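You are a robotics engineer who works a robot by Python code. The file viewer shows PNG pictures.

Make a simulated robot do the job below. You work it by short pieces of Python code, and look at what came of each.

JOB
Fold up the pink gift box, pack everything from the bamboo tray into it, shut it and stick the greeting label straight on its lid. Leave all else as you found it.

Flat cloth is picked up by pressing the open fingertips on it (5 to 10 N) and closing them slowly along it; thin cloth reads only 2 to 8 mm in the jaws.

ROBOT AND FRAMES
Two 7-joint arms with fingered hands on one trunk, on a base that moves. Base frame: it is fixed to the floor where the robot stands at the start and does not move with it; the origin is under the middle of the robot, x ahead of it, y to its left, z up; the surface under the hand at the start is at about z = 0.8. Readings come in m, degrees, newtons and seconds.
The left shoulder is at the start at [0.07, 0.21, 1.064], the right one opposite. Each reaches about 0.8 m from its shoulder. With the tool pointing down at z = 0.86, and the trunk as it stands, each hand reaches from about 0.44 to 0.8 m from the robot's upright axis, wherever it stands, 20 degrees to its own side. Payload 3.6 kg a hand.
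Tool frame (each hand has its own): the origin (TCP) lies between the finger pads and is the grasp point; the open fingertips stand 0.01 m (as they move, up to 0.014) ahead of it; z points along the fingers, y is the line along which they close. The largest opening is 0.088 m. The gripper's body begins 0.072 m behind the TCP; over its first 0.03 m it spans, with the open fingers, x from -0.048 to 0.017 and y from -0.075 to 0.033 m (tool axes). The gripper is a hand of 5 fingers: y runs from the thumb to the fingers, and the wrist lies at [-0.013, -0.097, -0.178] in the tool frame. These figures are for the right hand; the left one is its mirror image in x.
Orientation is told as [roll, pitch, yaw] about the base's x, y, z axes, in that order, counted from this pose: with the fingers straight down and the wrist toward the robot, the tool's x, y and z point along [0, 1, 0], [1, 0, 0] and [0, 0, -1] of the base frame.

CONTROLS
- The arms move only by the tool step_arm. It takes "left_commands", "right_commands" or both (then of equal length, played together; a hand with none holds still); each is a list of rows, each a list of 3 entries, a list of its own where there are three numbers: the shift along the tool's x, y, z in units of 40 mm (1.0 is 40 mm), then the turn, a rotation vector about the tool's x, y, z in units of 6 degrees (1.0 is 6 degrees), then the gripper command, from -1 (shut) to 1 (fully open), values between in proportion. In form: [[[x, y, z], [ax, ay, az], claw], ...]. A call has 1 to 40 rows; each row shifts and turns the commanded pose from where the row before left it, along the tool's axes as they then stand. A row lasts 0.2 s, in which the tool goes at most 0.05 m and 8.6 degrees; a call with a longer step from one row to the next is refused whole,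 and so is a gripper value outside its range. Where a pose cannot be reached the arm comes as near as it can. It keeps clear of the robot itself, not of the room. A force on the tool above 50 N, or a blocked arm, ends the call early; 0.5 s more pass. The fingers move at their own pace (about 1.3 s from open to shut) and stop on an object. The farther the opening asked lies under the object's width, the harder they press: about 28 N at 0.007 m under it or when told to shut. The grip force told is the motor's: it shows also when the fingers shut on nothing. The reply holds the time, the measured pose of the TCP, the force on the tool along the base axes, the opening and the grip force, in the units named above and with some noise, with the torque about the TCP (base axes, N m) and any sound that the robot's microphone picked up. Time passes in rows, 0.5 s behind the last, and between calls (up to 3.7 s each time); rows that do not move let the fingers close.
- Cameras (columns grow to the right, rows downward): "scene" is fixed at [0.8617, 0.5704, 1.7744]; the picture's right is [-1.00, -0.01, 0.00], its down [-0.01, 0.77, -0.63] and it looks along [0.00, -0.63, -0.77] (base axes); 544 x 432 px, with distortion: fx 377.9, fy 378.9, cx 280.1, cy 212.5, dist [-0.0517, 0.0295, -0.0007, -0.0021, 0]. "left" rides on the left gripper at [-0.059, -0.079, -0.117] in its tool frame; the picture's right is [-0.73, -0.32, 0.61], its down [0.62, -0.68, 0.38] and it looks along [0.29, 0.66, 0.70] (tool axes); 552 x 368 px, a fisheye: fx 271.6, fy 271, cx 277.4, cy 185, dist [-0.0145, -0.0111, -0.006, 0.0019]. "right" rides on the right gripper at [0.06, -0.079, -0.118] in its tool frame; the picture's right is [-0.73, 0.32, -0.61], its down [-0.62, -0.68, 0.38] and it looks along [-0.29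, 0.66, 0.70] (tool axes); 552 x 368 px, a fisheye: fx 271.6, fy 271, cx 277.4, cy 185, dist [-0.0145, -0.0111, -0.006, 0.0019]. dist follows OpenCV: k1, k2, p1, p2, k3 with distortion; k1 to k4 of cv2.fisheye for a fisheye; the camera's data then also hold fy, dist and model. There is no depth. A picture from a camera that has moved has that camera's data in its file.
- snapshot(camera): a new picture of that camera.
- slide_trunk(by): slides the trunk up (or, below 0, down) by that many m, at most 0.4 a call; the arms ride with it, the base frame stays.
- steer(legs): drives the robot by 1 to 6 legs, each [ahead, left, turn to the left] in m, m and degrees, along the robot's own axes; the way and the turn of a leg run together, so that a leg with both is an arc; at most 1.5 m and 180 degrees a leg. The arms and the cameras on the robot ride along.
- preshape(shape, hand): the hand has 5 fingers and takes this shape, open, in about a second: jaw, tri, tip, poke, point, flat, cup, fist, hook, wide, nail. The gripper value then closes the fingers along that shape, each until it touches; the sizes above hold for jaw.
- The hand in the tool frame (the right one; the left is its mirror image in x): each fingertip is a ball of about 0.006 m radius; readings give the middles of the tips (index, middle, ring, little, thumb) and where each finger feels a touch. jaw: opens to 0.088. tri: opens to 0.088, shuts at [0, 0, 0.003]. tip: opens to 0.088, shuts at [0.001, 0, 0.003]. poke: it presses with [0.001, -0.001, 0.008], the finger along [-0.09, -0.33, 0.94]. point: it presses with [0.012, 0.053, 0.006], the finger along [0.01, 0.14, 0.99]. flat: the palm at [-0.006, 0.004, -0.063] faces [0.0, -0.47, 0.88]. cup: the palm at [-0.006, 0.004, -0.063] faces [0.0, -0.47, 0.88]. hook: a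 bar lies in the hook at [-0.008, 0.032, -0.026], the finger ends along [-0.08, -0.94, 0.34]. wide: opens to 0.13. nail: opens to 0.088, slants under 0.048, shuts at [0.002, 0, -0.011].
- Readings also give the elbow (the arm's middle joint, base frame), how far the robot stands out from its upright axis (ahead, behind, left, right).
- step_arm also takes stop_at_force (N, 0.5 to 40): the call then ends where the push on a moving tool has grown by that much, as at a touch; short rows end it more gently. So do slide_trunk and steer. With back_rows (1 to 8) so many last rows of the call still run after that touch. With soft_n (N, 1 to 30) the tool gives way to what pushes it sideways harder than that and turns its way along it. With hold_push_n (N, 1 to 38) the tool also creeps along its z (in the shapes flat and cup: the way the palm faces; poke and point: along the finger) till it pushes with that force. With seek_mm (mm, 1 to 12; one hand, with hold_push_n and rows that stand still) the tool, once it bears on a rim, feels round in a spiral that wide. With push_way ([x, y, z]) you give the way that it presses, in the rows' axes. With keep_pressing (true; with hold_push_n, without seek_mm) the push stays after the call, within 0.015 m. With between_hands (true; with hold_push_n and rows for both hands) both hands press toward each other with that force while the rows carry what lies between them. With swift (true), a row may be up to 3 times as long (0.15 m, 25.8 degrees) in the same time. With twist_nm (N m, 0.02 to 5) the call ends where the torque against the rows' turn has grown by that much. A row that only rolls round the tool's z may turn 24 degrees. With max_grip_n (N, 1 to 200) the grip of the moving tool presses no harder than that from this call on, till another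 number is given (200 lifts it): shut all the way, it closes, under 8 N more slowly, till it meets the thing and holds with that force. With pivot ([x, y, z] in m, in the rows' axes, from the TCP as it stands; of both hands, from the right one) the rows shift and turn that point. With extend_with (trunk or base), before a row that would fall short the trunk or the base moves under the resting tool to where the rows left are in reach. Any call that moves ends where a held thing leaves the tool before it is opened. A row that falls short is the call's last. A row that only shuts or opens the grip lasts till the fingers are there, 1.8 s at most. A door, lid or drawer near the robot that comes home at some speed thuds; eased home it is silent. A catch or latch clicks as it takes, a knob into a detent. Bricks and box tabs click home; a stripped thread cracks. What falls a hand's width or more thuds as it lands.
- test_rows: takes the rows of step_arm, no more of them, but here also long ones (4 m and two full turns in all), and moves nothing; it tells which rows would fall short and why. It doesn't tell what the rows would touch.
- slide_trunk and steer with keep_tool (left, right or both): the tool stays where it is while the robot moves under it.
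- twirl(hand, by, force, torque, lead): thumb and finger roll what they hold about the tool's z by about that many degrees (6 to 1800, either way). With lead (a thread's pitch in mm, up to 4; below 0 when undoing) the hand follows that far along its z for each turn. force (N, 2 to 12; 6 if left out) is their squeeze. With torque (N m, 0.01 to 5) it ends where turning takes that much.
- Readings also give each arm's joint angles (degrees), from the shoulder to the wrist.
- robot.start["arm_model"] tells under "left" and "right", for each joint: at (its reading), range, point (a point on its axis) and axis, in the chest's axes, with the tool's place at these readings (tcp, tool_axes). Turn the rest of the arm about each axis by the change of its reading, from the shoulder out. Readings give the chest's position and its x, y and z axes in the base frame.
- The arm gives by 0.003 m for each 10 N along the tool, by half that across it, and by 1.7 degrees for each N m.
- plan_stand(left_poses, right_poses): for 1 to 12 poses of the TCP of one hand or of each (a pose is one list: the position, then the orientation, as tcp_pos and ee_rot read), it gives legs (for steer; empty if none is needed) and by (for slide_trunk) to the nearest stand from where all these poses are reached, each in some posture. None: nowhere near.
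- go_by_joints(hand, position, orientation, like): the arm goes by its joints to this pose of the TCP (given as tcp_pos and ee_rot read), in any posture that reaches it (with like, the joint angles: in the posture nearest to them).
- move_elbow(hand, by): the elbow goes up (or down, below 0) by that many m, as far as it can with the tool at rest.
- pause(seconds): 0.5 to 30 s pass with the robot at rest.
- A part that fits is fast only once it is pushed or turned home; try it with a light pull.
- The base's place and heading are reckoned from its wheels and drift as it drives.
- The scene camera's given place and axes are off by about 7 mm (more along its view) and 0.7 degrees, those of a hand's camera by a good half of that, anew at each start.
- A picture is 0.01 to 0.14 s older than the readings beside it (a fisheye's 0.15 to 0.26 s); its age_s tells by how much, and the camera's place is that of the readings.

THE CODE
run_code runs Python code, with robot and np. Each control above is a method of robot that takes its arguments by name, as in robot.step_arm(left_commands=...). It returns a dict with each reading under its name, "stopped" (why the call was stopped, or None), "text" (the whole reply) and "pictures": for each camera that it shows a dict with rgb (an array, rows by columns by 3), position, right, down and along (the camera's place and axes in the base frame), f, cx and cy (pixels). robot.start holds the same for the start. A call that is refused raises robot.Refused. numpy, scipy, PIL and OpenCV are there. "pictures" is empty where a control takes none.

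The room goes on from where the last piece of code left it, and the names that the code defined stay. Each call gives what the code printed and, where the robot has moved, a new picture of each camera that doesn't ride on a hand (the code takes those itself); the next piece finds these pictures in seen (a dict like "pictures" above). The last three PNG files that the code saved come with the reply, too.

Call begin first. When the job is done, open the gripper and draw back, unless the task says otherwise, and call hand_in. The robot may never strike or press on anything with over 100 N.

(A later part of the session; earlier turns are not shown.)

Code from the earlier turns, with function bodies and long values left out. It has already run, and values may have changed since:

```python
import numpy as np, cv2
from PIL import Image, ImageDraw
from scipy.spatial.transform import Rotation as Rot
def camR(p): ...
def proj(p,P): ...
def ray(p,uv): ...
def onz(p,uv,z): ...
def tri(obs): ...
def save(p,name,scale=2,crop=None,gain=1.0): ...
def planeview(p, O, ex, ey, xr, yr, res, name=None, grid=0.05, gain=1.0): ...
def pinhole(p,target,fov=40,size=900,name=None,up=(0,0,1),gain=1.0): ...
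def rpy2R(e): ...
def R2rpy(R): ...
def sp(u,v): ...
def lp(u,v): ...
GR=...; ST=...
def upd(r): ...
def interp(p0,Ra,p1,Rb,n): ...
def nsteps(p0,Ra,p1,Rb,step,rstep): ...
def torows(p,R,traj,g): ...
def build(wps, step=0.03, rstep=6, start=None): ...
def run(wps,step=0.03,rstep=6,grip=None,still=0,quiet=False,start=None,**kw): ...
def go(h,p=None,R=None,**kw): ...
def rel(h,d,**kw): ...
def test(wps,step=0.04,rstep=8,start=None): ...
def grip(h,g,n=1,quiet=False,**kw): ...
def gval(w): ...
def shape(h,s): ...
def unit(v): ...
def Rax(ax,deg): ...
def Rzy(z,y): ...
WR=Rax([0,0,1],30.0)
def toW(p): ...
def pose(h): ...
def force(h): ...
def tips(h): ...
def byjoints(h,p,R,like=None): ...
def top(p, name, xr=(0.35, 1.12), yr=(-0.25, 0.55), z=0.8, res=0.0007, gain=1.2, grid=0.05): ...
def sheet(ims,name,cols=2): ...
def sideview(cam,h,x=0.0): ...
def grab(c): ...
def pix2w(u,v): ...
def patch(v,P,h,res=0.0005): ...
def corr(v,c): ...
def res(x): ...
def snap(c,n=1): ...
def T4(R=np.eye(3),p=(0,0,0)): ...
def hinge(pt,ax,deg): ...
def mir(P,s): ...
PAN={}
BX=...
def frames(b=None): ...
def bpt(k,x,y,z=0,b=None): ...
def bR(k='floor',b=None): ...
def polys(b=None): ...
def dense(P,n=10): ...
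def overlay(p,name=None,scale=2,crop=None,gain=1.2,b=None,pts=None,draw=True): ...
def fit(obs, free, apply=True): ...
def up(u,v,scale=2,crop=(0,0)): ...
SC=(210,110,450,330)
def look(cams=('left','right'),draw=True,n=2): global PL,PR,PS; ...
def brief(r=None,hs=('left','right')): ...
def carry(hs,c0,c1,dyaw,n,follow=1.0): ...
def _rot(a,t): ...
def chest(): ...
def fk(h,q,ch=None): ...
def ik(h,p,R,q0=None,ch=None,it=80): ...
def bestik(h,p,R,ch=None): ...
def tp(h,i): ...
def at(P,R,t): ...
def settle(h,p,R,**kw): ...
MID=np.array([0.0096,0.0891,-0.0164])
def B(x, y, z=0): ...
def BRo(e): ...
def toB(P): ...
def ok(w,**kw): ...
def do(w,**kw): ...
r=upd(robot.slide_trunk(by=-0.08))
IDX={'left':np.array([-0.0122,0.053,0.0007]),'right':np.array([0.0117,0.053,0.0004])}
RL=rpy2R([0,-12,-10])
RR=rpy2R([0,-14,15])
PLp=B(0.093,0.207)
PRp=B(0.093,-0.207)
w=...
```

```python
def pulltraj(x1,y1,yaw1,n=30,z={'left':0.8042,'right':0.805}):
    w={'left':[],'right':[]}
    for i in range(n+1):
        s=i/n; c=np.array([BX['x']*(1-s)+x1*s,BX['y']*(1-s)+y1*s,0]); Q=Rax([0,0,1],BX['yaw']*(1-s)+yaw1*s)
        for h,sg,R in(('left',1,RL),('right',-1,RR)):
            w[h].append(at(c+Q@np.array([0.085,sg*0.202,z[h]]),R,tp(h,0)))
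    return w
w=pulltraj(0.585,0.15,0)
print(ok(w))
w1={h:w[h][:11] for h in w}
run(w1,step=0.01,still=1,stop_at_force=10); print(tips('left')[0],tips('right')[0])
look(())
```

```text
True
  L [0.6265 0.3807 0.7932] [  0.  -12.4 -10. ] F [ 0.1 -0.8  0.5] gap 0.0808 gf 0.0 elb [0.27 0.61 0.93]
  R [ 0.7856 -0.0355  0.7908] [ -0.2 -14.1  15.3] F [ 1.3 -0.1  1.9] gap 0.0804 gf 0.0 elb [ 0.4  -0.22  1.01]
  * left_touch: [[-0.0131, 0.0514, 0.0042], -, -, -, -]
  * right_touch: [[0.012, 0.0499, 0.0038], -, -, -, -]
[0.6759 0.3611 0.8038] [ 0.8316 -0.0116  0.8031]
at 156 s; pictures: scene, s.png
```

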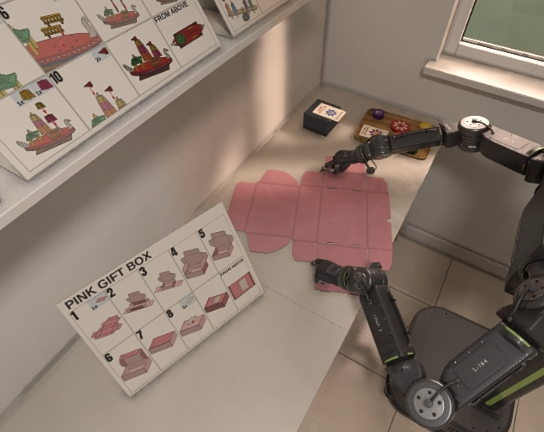

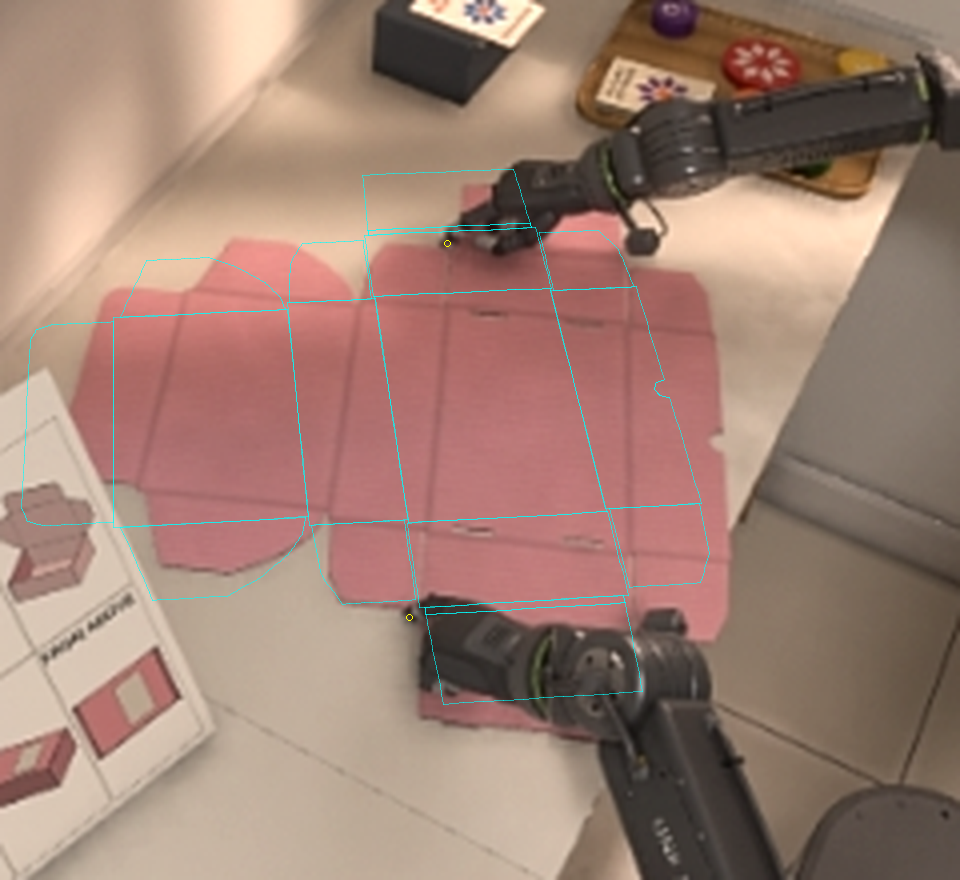

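```python
import re
RC={}
def cmdpose(h):
    r=robot.test_rows(**{h+'_commands':[[[0,0,0],[0,0,0],float(GR[h])]]})
    k=[k for k in r if 'fingertips at the last' in k][0]; T=np.array(r[k],float)@WR.T
    p,R=pose(h)
    if h in RC:
        d=Rot.from_matrix(RC[h].T@R).as_rotvec()
        if np.degrees(np.linalg.norm(d))<1.2: R=RC[h]@Rot.from_rotvec(d*0.25).as_matrix()
    return T.mean(0)-R@np.array(ST[h+'_fingertips']).mean(0),R
def run(wps,step=0.03,rstep=6,grip=None,still=0,quiet=False,check=True,**kw):
    start={h:cmdpose(h) for h in wps}
    if check and not ok(wps,start=start): raise RuntimeError('not in reach')
    st,tr=build(wps,step,rstep,start)
    if grip is not None:
        for h in wps: GR[h]=grip[h] if isinstance(grip,dict) else grip
    rows={h:torows(*st[h],tr[h],GR[h])+[[[0,0,0],[0,0,0],float(GR[h])]]*still for h in wps}
    n=len(next(iter(rows.values())))
    for i in range(0,n,40):
        r=upd(robot.step_arm(**{h+'_commands':rows[h][i:i+40] for h in rows},**kw))
        if r['stopped'] or 'out of reach' in r['text']:
            for h in wps: RC.pop(h,None)
            brief(r,list(wps)); return r
    for h in wps: RC[h]=tr[h][-1][1]
    if not quiet: brief(r,list(wps))
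    return r
do=run
def rel(h,d,**kw): return go(h,cmdpose(h)[0]+np.array(d,float),None,**kw)
for h in('left','right'): print(cmdpose(h)[0],pose(h)[0])
w2={h:w[h][11:] for h in w}
run(w2,step=0.01,still=1,stop_at_force=10); print(tips('left')[0],tips('right')[0])
BX.update(x=0.585,y=0.15,yaw=0.)
run({h:[(pose(h)[0]+[0.005,0,0.03],None),(pose(h)[0]+[-0.03,0,0.12],None)] for h in w},still=2)
look()
```

```text
[0.627  0.3812 0.7941] [0.6265 0.3807 0.7932]
[ 0.7868 -0.0356  0.7906] [ 0.7856 -0.0355  0.7908]
  L [0.6217 0.3734 0.7942] [  0.1 -11.9 -10.1] F [-0.   1.3  3.3] gap 0.0 gf 0.0 elb [0.28 0.6  0.92]
  R [ 0.6226 -0.0766  0.7938] [  0.6 -14.1  15.2] F [-0.6  0.7  2.5] gap 0.0804 gf 0.1 elb [ 0.29 -0.32  1.01]
  * left_touch: [[-0.0115, 0.0522, 0.0045], -, -, -, -]
  * right_touch: [[0.0153, 0.0536, 0.0036], -, -, -, -]
[0.6711 0.3524 0.8042] [ 0.6686 -0.0516  0.8074]
  L [0.5908 0.374  0.9158] [  0.2 -11.5 -10.1] F [ 0.   0.  -0.3] gap 0.0807 gf 0.0 elb [0.29 0.63 0.98]
  R [ 0.5922 -0.0787  0.9155] [  0.3 -13.9  15.2] F [0.1 0.3 0.1] gap 0.0 gf 0.0 elb [ 0.27 -0.34  1.06]
  * left_mean force: [-0.53, 0.17, -0.24]
  * right_mean force: [-0.39, 0.29, 0.38]
at 166 s; pictures: scene, s.png, l.png, r.png
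```

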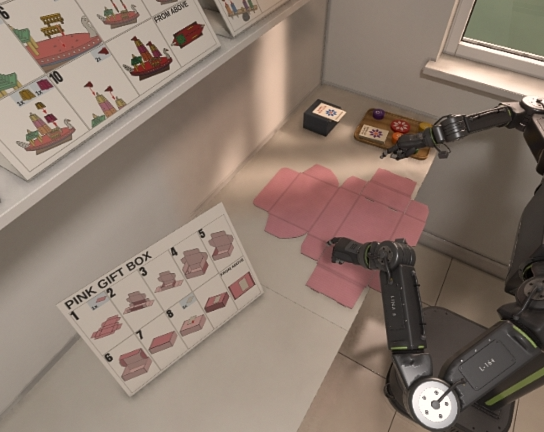

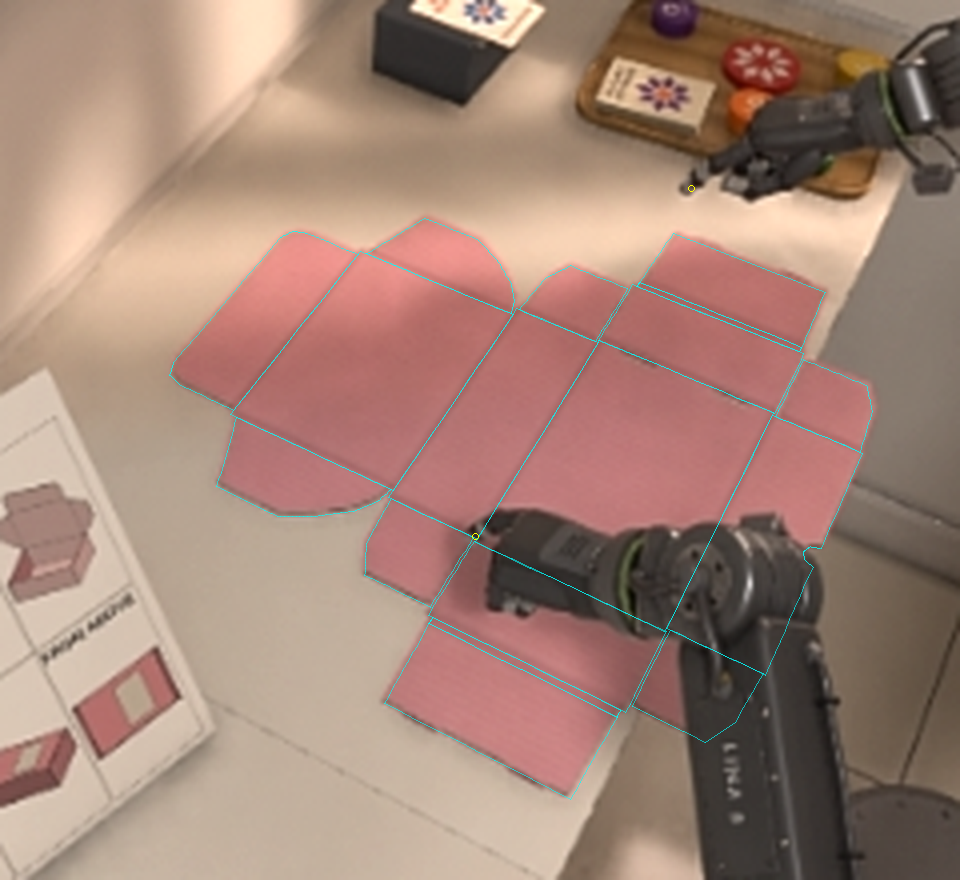

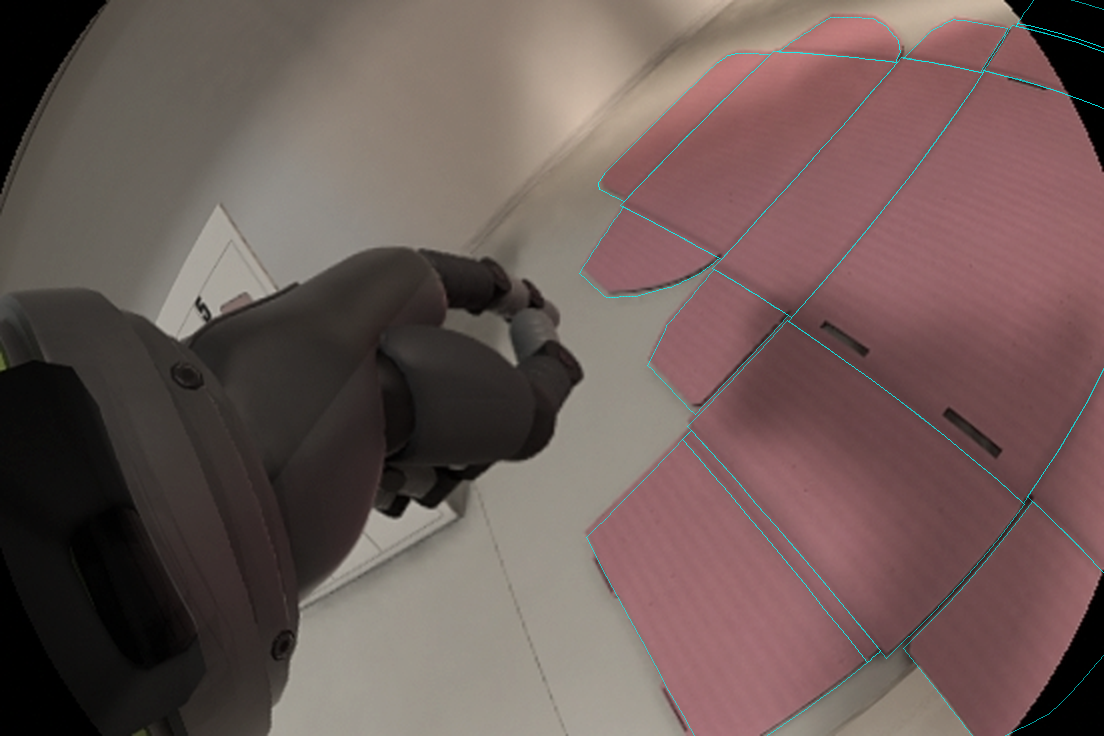

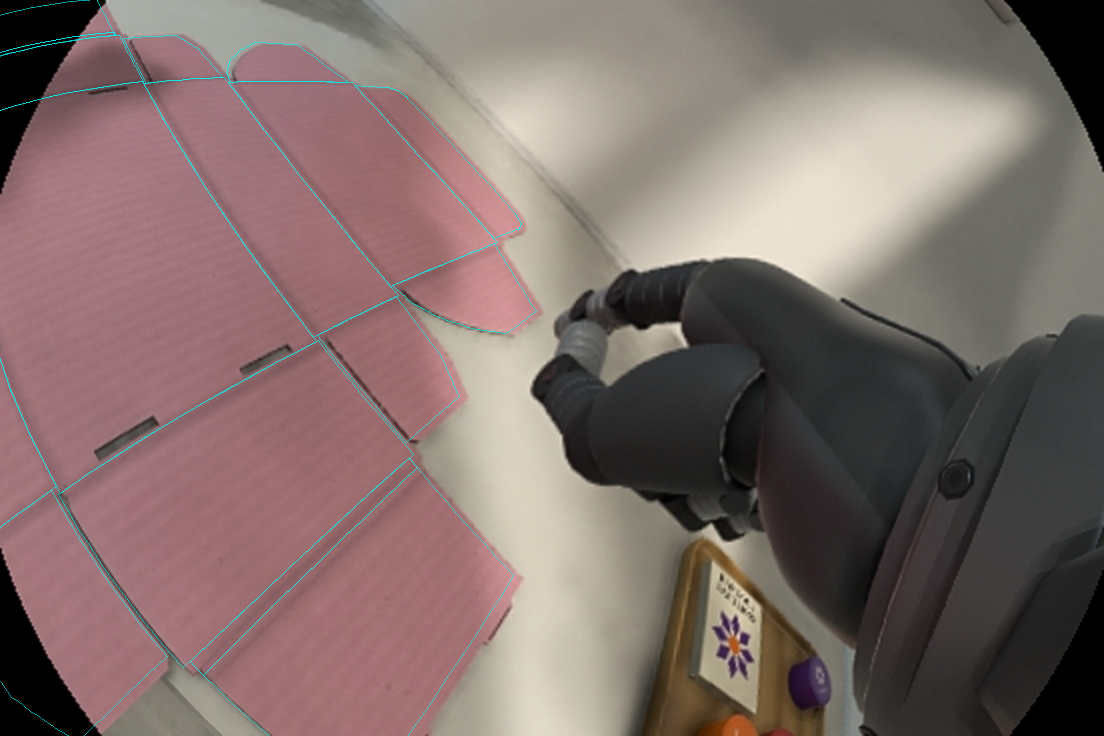

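```python
BX.update(x=0.5855,y=0.149,yaw=0.2)
open('col.py','w').write('''
from matplotlib.path import Path
''' if False else '''
MCP=np.array([[0.007,0.022,-0.062],[-0.008,0.026,-0.061],[-0.023,0.022,-0.063],[-0.037,0.014,-0.068]])
def _caps(a,b,ra,rb,tag,out,ds=0.006):
    a=np.array(a,float);b=np.array(b,float); n=max(2,int(np.linalg.norm(b-a)/max(ds,min(ra,rb)*0.5))+1)
    for s in np.linspace(0,1,n): out.append((*(a+(b-a)*s),ra+(rb-ra)*s,tag))
def handsph(h,T=None):
    T=np.array(ST[h+'_fingertips'] if T is None else T,float).copy()
    if h=='left': T[:,0]*=-1
    o=[]
    for i,L in enumerate((0.074,0.077,0.074,0.063)):
        a,b=MCP[i],T[i]; d=np.linalg.norm(b-a); u=(b-a)/d; n=np.array([0,u[2],-u[1]]); n/=np.linalg.norm(n)
        bul=np.sqrt(max((L/2)**2-(d/2)**2,0))*0.75
        m1=a+(b-a)*0.4+n*bul; m2=a+(b-a)*0.78+n*bul*0.7
        _caps(a,m1,0.008,0.0075,i,o);_caps(m1,m2,0.0075,0.007,i,o);_caps(m2,b,0.007,0.0055,i,o)
    a=np.array([0.003,-0.022,-0.075]); b=T[4]; d=np.linalg.norm(b-a); u=(b-a)/d; n=np.array([0,-u[2],u[1]]); n/=np.linalg.norm(n)
    bul=np.sqrt(max(0.044**2-(d/2)**2,0))*0.75+0.002
    m1=a+(b-a)*0.42+n*bul; m2=a+(b-a)*0.78+n*bul*0.8
    _caps(a,m1,0.014,0.011,4,o);_caps(m1,m2,0.009,0.007,4,o);_caps(m2,b,0.007,0.006,4,o)
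    for x in(0.003,-0.016,-0.034): _caps((x*0.6-0.005,-0.035,-0.098),(x,0.016,-0.068),0.016,0.014,5,o)
    _caps((-0.013,-0.052,-0.12),(-0.013,-0.097,-0.178),0.033,0.04,6,o)
    o.append((0.064,-0.087,-0.126,0.019,7)); _caps((0.064,-0.087,-0.126),(0.02,-0.075,-0.15),0.008,0.008,7,o)
    o=np.array(o)
    if h=='left': o[:,0]*=-1
    return o
PART=['index','middle','ring','little','thumb','palm','wrist','camera','arm']
def wsph(h,p=None,R=None,T=None,elbow=None):
    if p is None: p,R=pose(h); elbow=WR@np.array(ST[h+'_elbow'])
    o=handsph(h,T); o[:,:3]=p+o[:,:3]@R.T
    if elbow is not None:
        e=[]; _caps(p+R@np.array([0.013 if h=='left' else -0.013,-0.097,-0.178]),elbow,0.04,0.048,8,e); o=np.r_[o,np.array(e)]
    return o
def pdist(k,P,T):
    L=(P-T[:3,3])@T[:3,:3]; V=np.array(PAN[k][3],float); Wv=np.roll(V,-1,0); E=Wv-V
    t=np.clip(((L[:,None,:2]-V)*E).sum(-1)/(E*E).sum(-1),0,1); d=np.linalg.norm(L[:,None,:2]-V-t[...,None]*E,axis=-1).min(1)
    c=((V[:,1]>L[:,1:2])!=(Wv[:,1]>L[:,1:2]))&(L[:,0:1]<V[:,0]+(L[:,1:2]-V[:,1])*E[:,0]/np.where(E[:,1]==0,1e-12,E[:,1]))
    d[c.sum(1)%2==1]=0
    return np.hypot(d,L[:,2])-0.0012
def clear(S,b=None,lim=0.012,skip=()):
    T=frames(b); out={}
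    for k in PAN:
        if k in skip: continue
        d=pdist(k,S[:,:3],T[k])-S[:,3]
        for t in np.unique(S[d<lim,4]): out[(k,PART[int(t)])]=d[S[:,4]==t].min()
    dx=np.maximum(0.498-S[:,0],0); dz=S[:,2]-0.8; d=np.where(dx>0,np.hypot(dx,np.maximum(dz,0)),dz)-S[:,3]
    for t in np.unique(S[d<lim,4]): out[('table',PART[int(t)])]=d[S[:,4]==t].min()
    return out
def fmt(c): return ' '.join('%s/%s:%.0f'%(k[0],k[1],v*1000) for k,v in sorted(c.items(),key=lambda a:a[1]))
def hh(S1,S2):
    d=np.linalg.norm(S1[:,None,:3]-S2[None,:,:3],axis=-1)-S1[:,None,3]-S2[None,:,3]; i,j=np.unravel_index(d.argmin(),d.shape)
    return '%s-%s:%.0f'%(PART[int(S1[i,4])],PART[int(S2[j,4])],d[i,j]*1000)
def drawsph(im,p,S,scale,crop=(0,0)):
    d=ImageDraw.Draw(im,'RGBA'); uv=(proj(p,S[:,:3])-np.array(crop[:2])+.5)*scale-.5; r=S[:,3]/np.linalg.norm(S[:,:3]-p['position'],axis=1)*p['f']*scale
    for (u,v),q in zip(uv,r): d.ellipse([u-q,v-q,u+q,v+q],outline=(255,255,0,110))
    return im
''')
exec(open('col.py').read())
run({'left':[([0.55,0.30,0.98],rpy2R([0,-20,-10]))],'right':[([0.58,0.0,0.95],rpy2R([0,-8,25]))]})
r=upd(robot.slide_trunk(by=0.07)); r=upd(robot.steer(legs=[[-0.11,0,0]])); RC.clear(); brief(r); print(chest()[0])
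shape('left','flat'); shape('right','jaw'); grip('right',-1,max_grip_n=10); upd(robot.pause(seconds=1))
PS=snap('scene',3); C=(330,100,540,330)
im=overlay(PS,None,5,C,draw=False); drawsph(im,PS,np.r_[wsph('left'),wsph('right')],5,C).save('s.png')
```

```text
L [0.5503 0.3003 0.9806] [  0.2 -19.7  -9.9] F [ 0.3  0.1 -0.2] gap 0.0807 gf 0.2 elb [0.33 0.62 1.06]
  R [ 0.5795 -0.0007  0.9502] [-0.  -7.7 25. ] F [ 0.1 -0.5 -0.4] gap 0.0 gf 0.0 elb [ 0.33 -0.31  1.07]
  L [0.4421 0.299  1.0483] [ -0.  -19.4  -9.8] F [ 0.5 -0.4  0. ] gap 0.0807 gf 0.1 elb [0.22 0.61 1.13]
  R [ 0.4722 -0.0023  1.0176] [ 0.2 -7.5 24.9] F [-0.1 -0.4  0.1] gap 0.0 gf 0.0 elb [ 0.21 -0.31  1.14]
[-0.0231  0.1557  1.1487]
  R [ 0.4692 -0.0027  1.0203] [ 0.  -7.6 24.9] F [ 0.1 -0.3 -0.1] gap 0.0 gf 0.1 elb [ 0.21 -0.31  1.14]
  * right_mean force: [0.12, 0.21, 0.06]
at 179 s; pictures: scene, s.png
```

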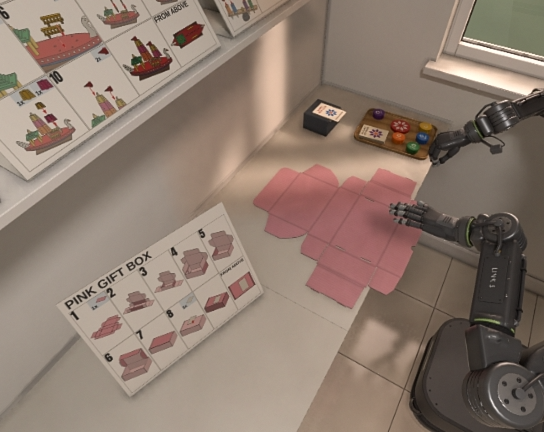

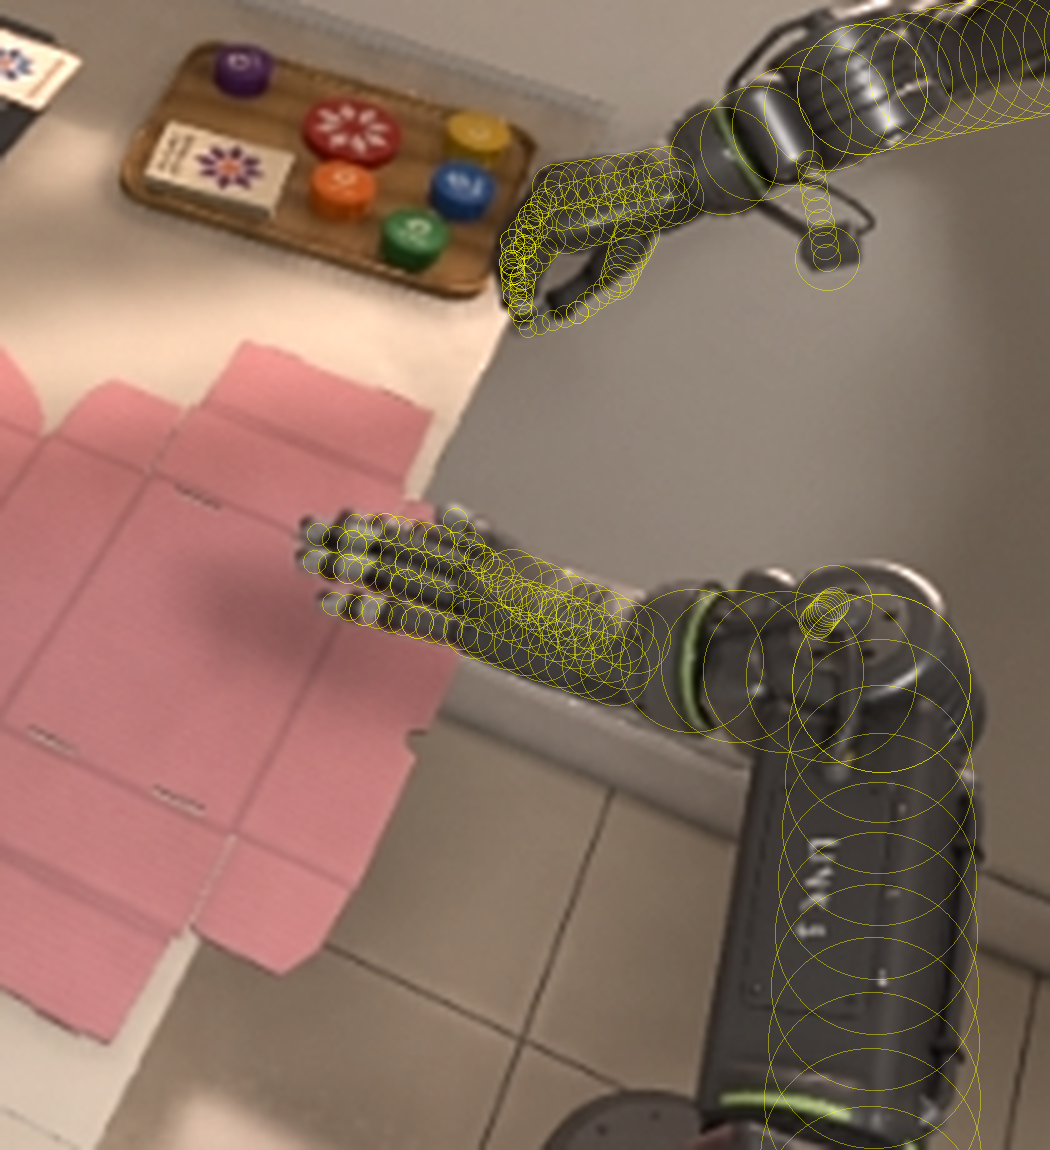

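```python
Rr=BRo([0,-4,25]); Ph=B(0.025,-0.065,0.013)
Sr=wsph('right',Ph,Rr)
def ftip(th,r=0.058,Y=0.06):
    t=np.radians(th); return B(-0.079-r*np.cos(t)-0.008*np.sin(t),Y,0.002+r*np.sin(t)-0.008*np.cos(t))
def fR(th): return BRo([0,np.interp(th,[0,60,130],[-36,-22,-8]),-3])
for th in(0,30,60,90,110,130,145):
    b=dict(BX,F=th); Sl=wsph('left',*at(ftip(th),fR(th),MID))
    print(th,'R:',fmt(clear(Sr,b,0.02,skip=('floor',))),'| L:',fmt(clear(Sl,b,0.008)),'|',hh(Sl,Sr))
run({'right':[(Ph+[0,0,0.08],Rr),(Ph+[0,0,0.008],Rr)]},still=1)
go('right',still=8,hold_push_n=8); print(toB(tips('right')))
w={'left':[at([0.52,0.24,0.93],rpy2R([0,-22,-3]),MID),at([0.42,0.21,0.85],rpy2R([0,-28,-3]),MID),at([0.405,0.21,0.82],fR(0),MID),at([0.405,0.21,0.785],fR(0),MID),at(ftip(0)-[0,0,0.01],fR(0),MID)]}
print(ok(w))
```

```text
0 R: table/index:3 table/thumb:4 table/middle:4 table/ring:8 table/little:18 | L: F/ring:0 F/middle:1 F/index:2 F/little:7 | index-camera:155
30 R: table/index:3 table/thumb:4 table/middle:4 table/ring:8 table/little:18 | L: F/middle:2 F/ring:5 | index-camera:130
60 R: table/index:3 table/thumb:4 table/middle:4 table/ring:8 table/little:18 | L: F/middle:2 F/ring:7 | thumb-camera:103
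90 R: table/index:3 table/thumb:4 table/middle:4 table/ring:8 table/little:18 | L: F/middle:2 | thumb-camera:78
110 R: table/index:3 table/thumb:4 table/middle:4 table/ring:8 table/little:18 | L: F/middle:1 | thumb-camera:68
130 R: table/index:3 table/thumb:4 table/middle:4 table/ring:8 F/thumb:12 table/little:18 | L: F/middle:1 | thumb-camera:68
145 R: F/thumb:-1 table/index:3 table/thumb:4 table/middle:4 table/ring:8 table/little:18 | L: F/middle:1 F/index:7 F/ring:7 | thumb-camera:75
  R [0.6111 0.0843 0.8215] [ 0.1 -4.  25.1] F [ 0.  -0.4  0.4] gap 0.0 gf 10.2 elb [ 0.31 -0.17  1.05]
  R [0.6117 0.0849 0.8123] [ 0.1 -4.3 25.3] F [-1.  -0.3  7.6] gap 0.0 gf 9.5 elb [ 0.31 -0.17  1.05]
  * right_mean force: [-0.48, -0.29, 4.97]
[[ 0.0299 -0.0576  0.0082]
 [ 0.0315 -0.0714  0.0088]
 [ 0.0394 -0.084   0.0126]
 [ 0.0441 -0.0952  0.0226]
 [ 0.0259 -0.0637  0.0106]]
NOT IN REACH: ['left hand would fall short: row 12, 13, 14, 15, 16, 17, 18, 19, 20, 21 (row 12: joint 3, 6 at its end (1 is at the shoulder); short by 0.019 m and 1.0 degrees; another posture of the arm reaches the last pose; with extend_with the robot looks for a place from which the rows are in reach)']
False
at 185 s; pictures: scene
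```

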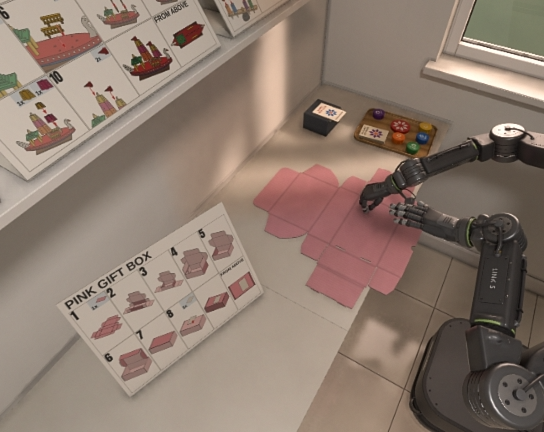

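```python
def fR(th): return BRo([0,np.interp(th,[0,60,130],[-34,-22,-8]),-24])
w={'left':[at([0.52,0.24,0.93],rpy2R([0,-22,-20]),MID),at([0.42,0.21,0.85],rpy2R([0,-28,-24]),MID),at([0.405,0.21,0.82],fR(0),MID),at([0.405,0.21,0.782],fR(0),MID),at(ftip(0)-[0,0,0.012],fR(0),MID)]}
print(ok({'left':w['left']+[at(ftip(t),fR(t),MID) for t in range(0,131,10)]}))
run(w,step=0.02,still=4)
for th in(10,20,30,45):
    go('left',*at(ftip(th),fR(th),MID),step=0.004,still=5,quiet=True); print(th,toB(tips('left')[1]),WR@ST['left_mean force'],np.round(force('right'),1),ST.get('left_touch'))
BX['F']=45
look()
```

```text
True
  L [0.3844 0.2258 0.7192] [ -0.2 -34.  -23.7] F [-0.  -0.4  0.3] gap 0.0001 gf 0.1 elb [0.17 0.56 0.95]
  * left_mean force: [-0.03, -0.15, -0.13]
10 [-0.137   0.0591  0.002 ] [-0.3512  0.3284 -1.79  ] [-0.7 -0.6  9.6] [None, [0.0093, 0.0788, -0.0356], None, None, None]
20 [-0.1369  0.0612  0.0112] [-0.8698  0.9066 -3.16  ] [-0.6  0.  11.1] [None, [0.0099, 0.079, -0.0364], None, None, None]
30 [-0.1353  0.0605  0.0223] [-1.2032  0.564  -3.54  ] [ 0.  -1.6 13.5] [None, [0.0088, 0.0824, -0.0323], None, None, None]
45 [-0.1268  0.0601  0.0342] [-2.6534  1.7359 -4.31  ] [ 1.6 -0.6 16. ] [None, [0.013, 0.0913, -0.0222], [0.0302, 0.0847, -0.0246], None, None]
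at 201 s; pictures: scene, s.png, l.png, r.png
```

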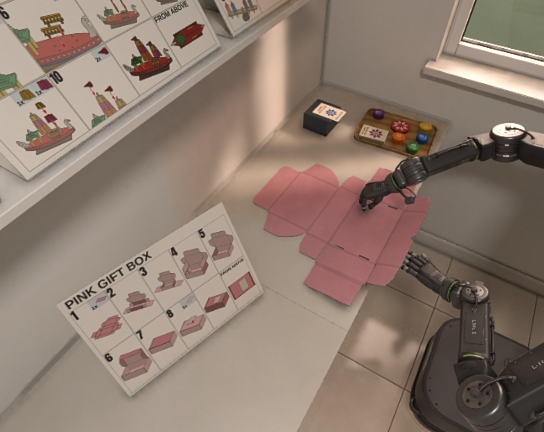

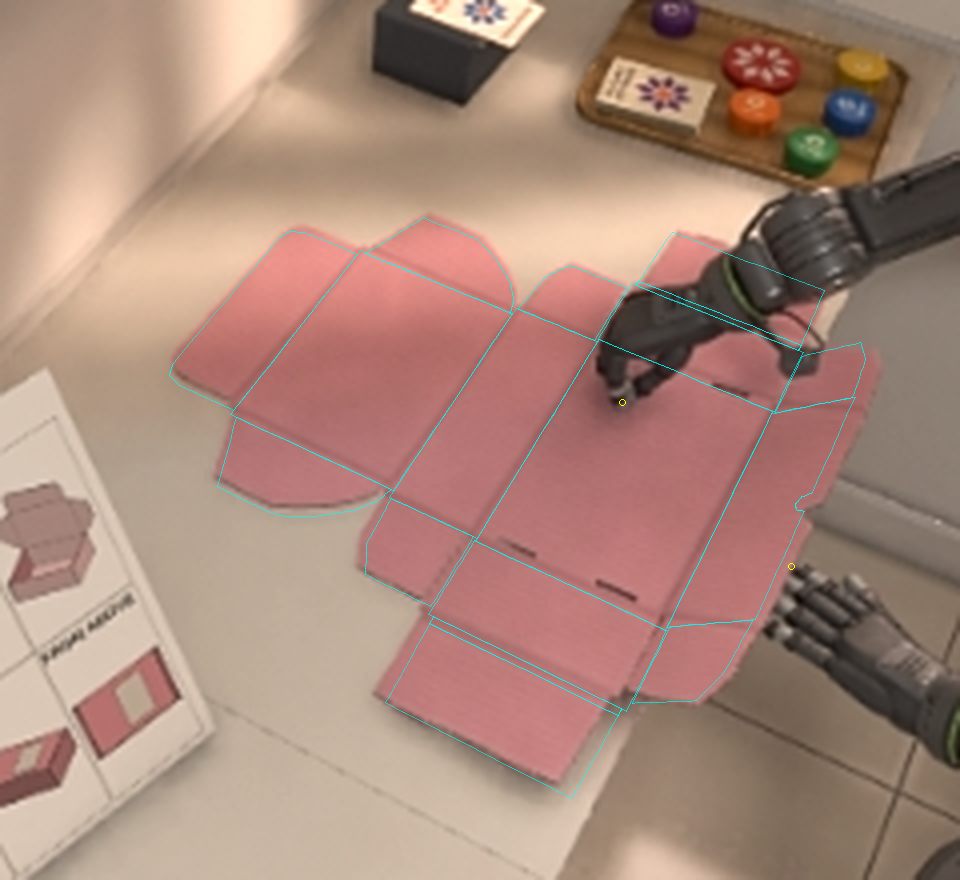

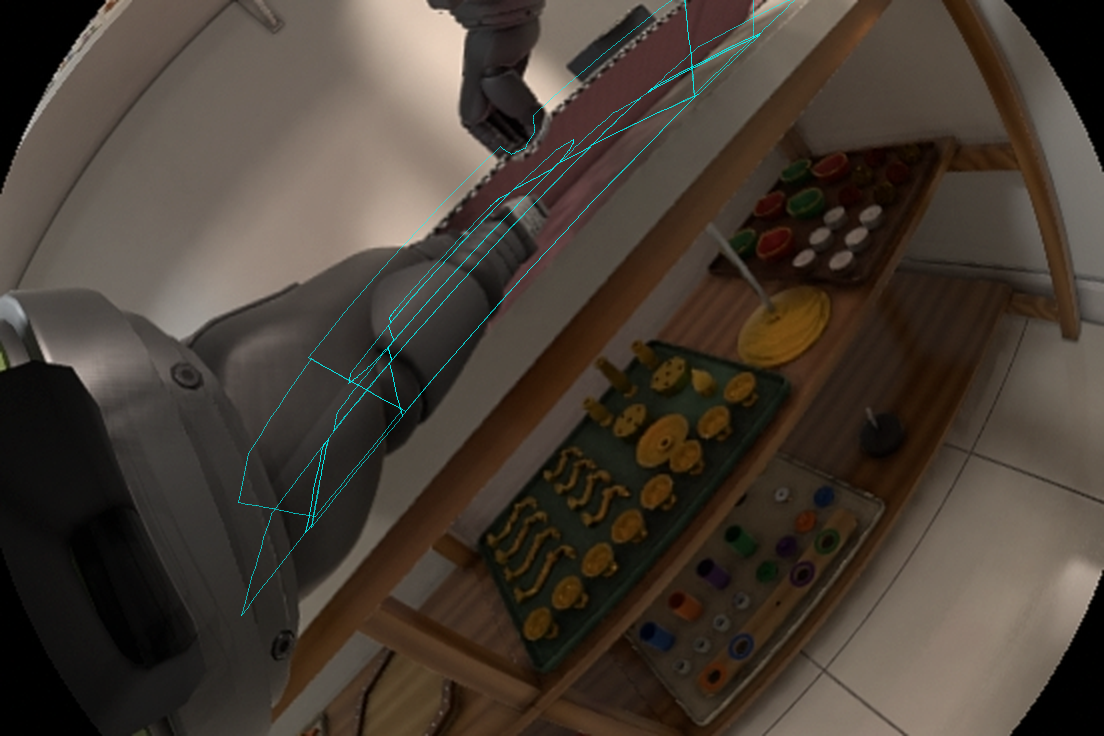

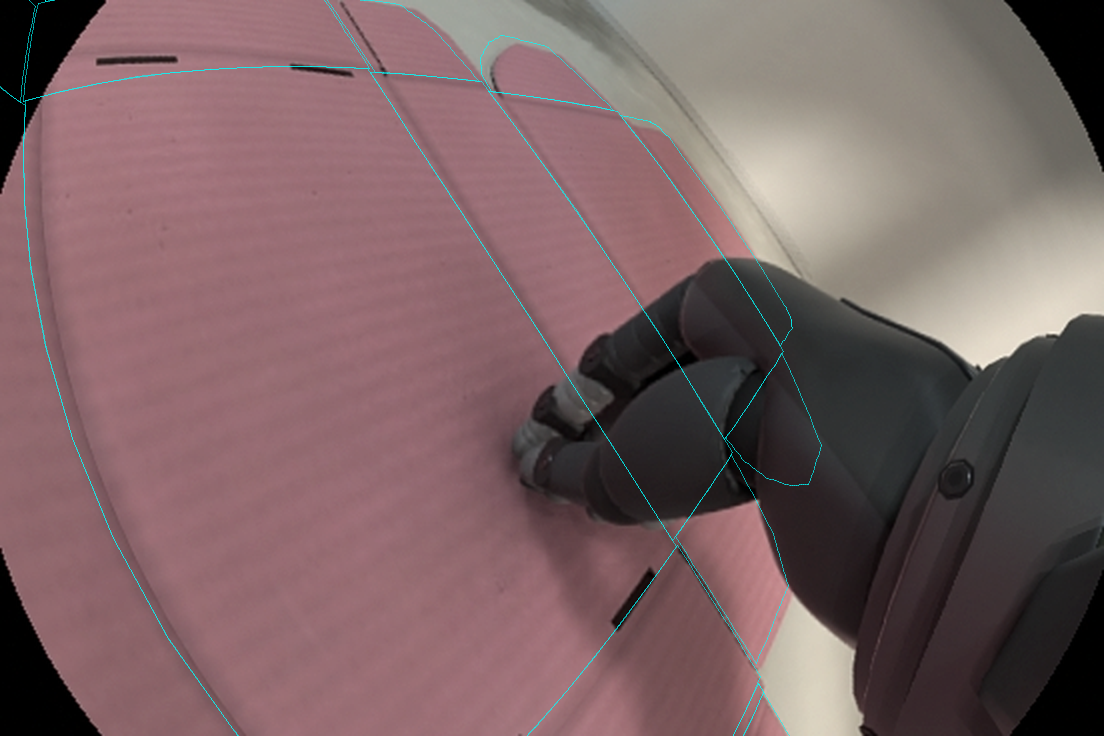

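```python
run({'left':[at(ftip(t),fR(t),MID) for t in(30,15,0)]+[at(ftip(0)-[0,0,0.012],fR(0),MID),at(ftip(0,Y=0.015)-[0,0,0.012],fR(0),MID)]},step=0.01)
BX['F']=0
Rr=BRo([0,-3,62]); Ph=B(0.0,0.0,0.013)
Sr=wsph('right',Ph,Rr)
for th in(90,110,130,140):
    b=dict(BX,F=th); Sl=wsph('left',*at(ftip(th,Y=0.02),fR(th),MID))
    print(th,'R:',fmt(clear(Sr,b,0.02,skip=('floor',))),'|',hh(Sl,Sr))
rel('right',[0,0,0.02],step=0.01)
run({'right':[(Ph+[0,0,0.02],Rr),(Ph+[0,0,0.006],Rr)]},still=1)
go('right',still=8,hold_push_n=10); print(toB(tips('right')))
look()
```

```text
L [0.3847 0.1794 0.7181] [  0.  -33.9 -23.9] F [-0.  -0.6  1. ] gap 0.0001 gf 0.1 elb [0.18 0.53 0.93]
90 R: table/index:4 table/middle:5 table/thumb:6 table/ring:8 table/little:18 | index-camera:65
110 R: table/index:4 table/middle:5 table/thumb:6 table/ring:8 table/little:18 | middle-thumb:50
130 R: F/thumb:0 table/index:4 table/middle:5 table/thumb:6 table/ring:8 table/little:18 | middle-thumb:38
140 R: F/thumb:-8 table/index:4 table/middle:5 table/thumb:6 table/ring:8 F/index:16 table/little:18 | middle-index:33
  R [0.6116 0.0845 0.8284] [ 0.2 -4.3 25.3] F [ 0.5 -0.1  0.2] gap 0.0 gf 9.4 elb [ 0.31 -0.18  1.05]
  R [0.5868 0.1487 0.8208] [-0.1 -3.  62.2] F [ 0.1 -0.3 -0.7] gap 0.0 gf 10.1 elb [ 0.32 -0.13  1.04]
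  R [0.5862 0.1503 0.8128] [ 0.  -3.2 62.1] F [-0.5 -0.2 10.4] gap 0.0 gf 10.2 elb [ 0.32 -0.13  1.04]
  * right_mean force: [-0.11, -0.63, 7.36]
  * right_touch: [[0.0062, 0.0049, 0.0076], -, -, -, -]
[[-0.0004  0.0076  0.0108]
 [ 0.0089 -0.0014  0.01  ]
 [ 0.0234 -0.0065  0.0131]
 [ 0.0339 -0.0125  0.0231]
 [ 0.001   0.0027  0.0104]]
at 210 s; pictures: scene, s.png, l.png, r.png
```

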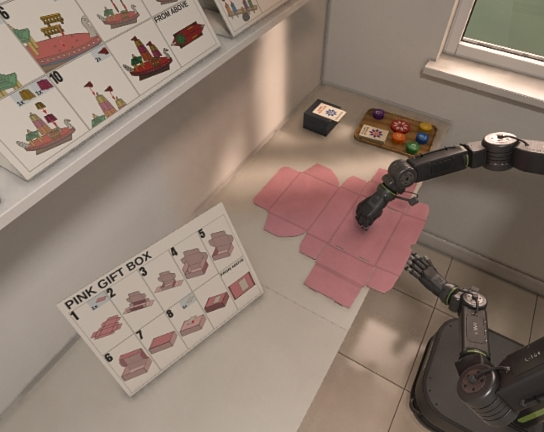

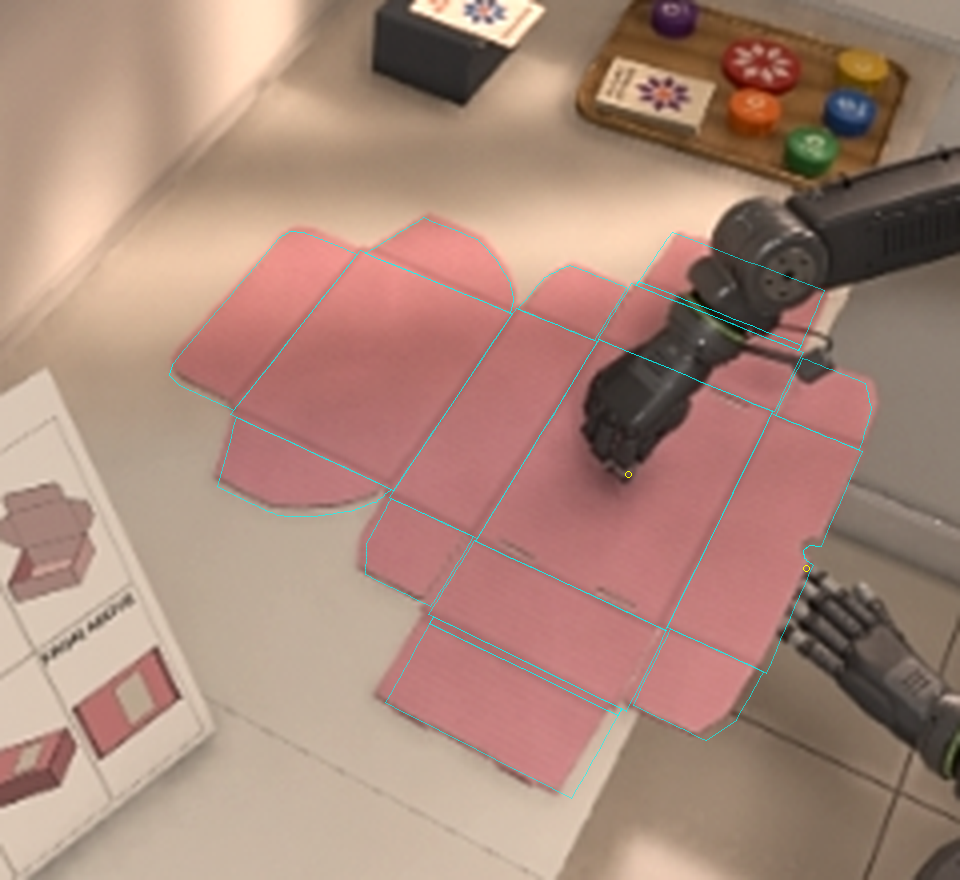

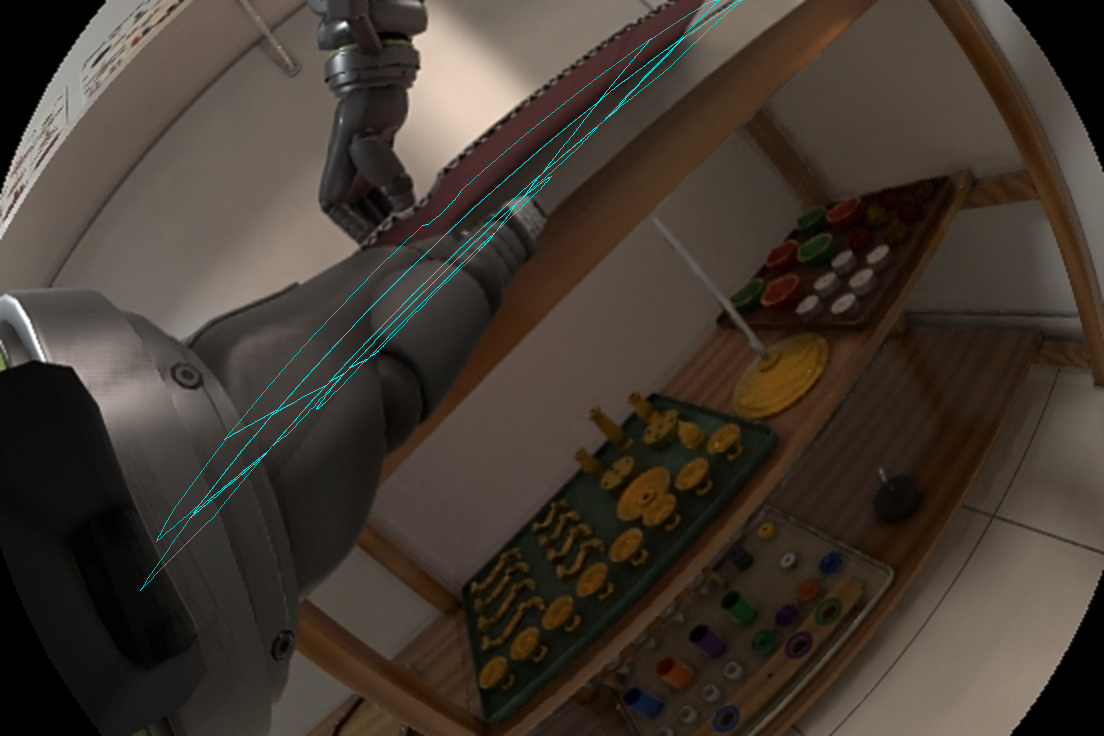

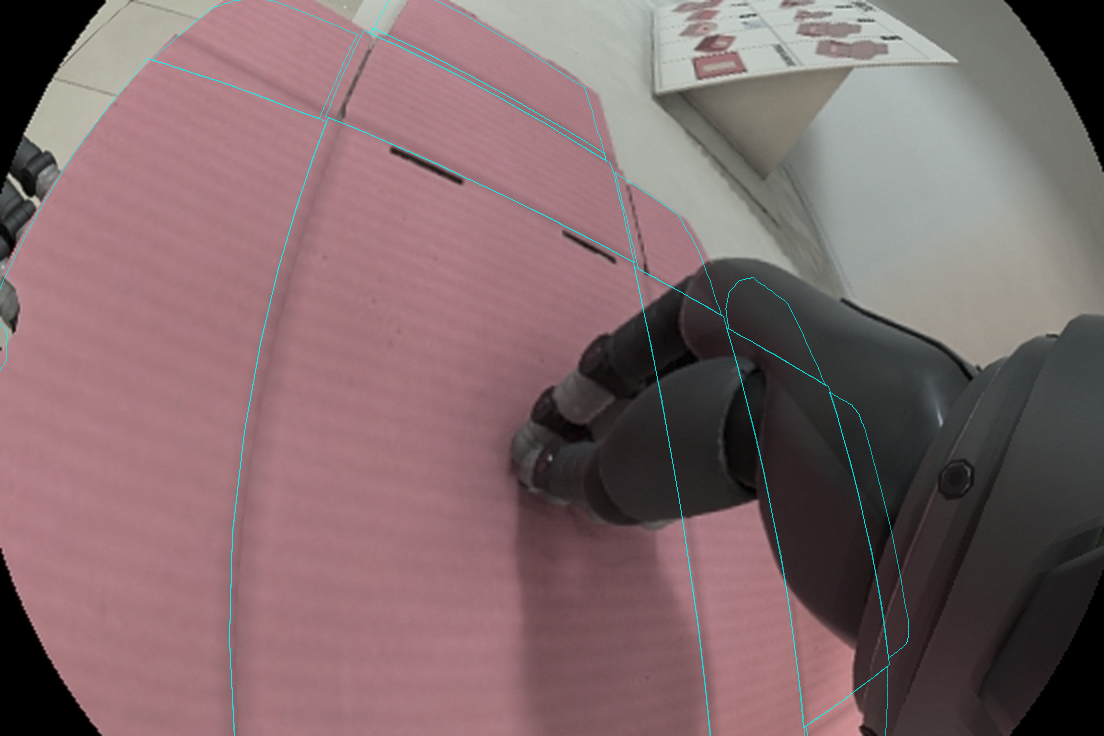

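```python
fit([(PR,up(343,117),'floor',-.08,.121),(PR,up(647,272),'floor',.08,.121),(PR,up(598,91),'Il',.073,.283),(PS,up(377,693,4,SC),'Il',.073,.283),(PS,up(677,231,4,SC),'Ir',.073,-.283),(PS,up(828,290,4,SC),'Ir',-.073,-.283)],['x','y','yaw'])
def ftip(th,r=0.06,Y=0.018):
    t=np.radians(th); return B(-0.079-r*np.cos(t)-0.008*np.sin(t),Y,0.002+r*np.sin(t)-0.008*np.cos(t))
last=0
for th in(25,50,70,90,110,125):
    run({'left':[at(ftip(t),fR(t),MID) for t in np.linspace(last,th,4)[1:]]},step=0.005,still=4,quiet=True); last=th
    print(th,toB(tips('left')[1]),np.round(WR@ST['left_mean force'],1),np.round(force('right'),1),ST.get('left_touch'))
    if np.linalg.norm(force('left'))>14: break
BX['F']=th
look()
```

```text
{'x': np.float64(0.5891), 'y': np.float64(0.1512), 'yaw': np.float64(-1.2759)} res [1.2 1.5 2.3 1.5 0.8 1.3]
25 [-0.1379  0.0181  0.016 ] [-1.   0.2 -4.1] [-0.7 -1.  10.1] [None, [0.0119, 0.0904, -0.0184], None, None, None]
50 [-0.1239  0.0178  0.039 ] [-4.   1.3 -4.4] [ 0.7 -1.7 10.2] [None, [0.0125, 0.0944, -0.0139], [0.031, 0.087, -0.0181], None, None]
70 [-0.1075  0.0172  0.0544] [-3.3  0.2 -3.1] [ 2.1 -1.2  9.1] [None, [0.0116, 0.0971, -0.0174], None, None, None]
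90 [-0.0887  0.0165  0.0616] [-3.5 -0.2 -1. ] [ 1.3 -0.9  9.1] [None, [0.0126, 0.0964, -0.0154], None, None, None]
110 [-0.0669  0.0155  0.0635] [-3.7  0.8 -0.4] [ 2.1 -1.   9.9] [None, [0.0132, 0.0968, -0.017], None, None, None]
125 [-0.0512  0.0153  0.0568] [-3.5 -0.   1.4] [ 1.6 -0.6  8.7] [None, [0.0113, 0.0961, -0.0162], None, None, None]
at 226 s; pictures: scene, s.png, l.png, r.png
```

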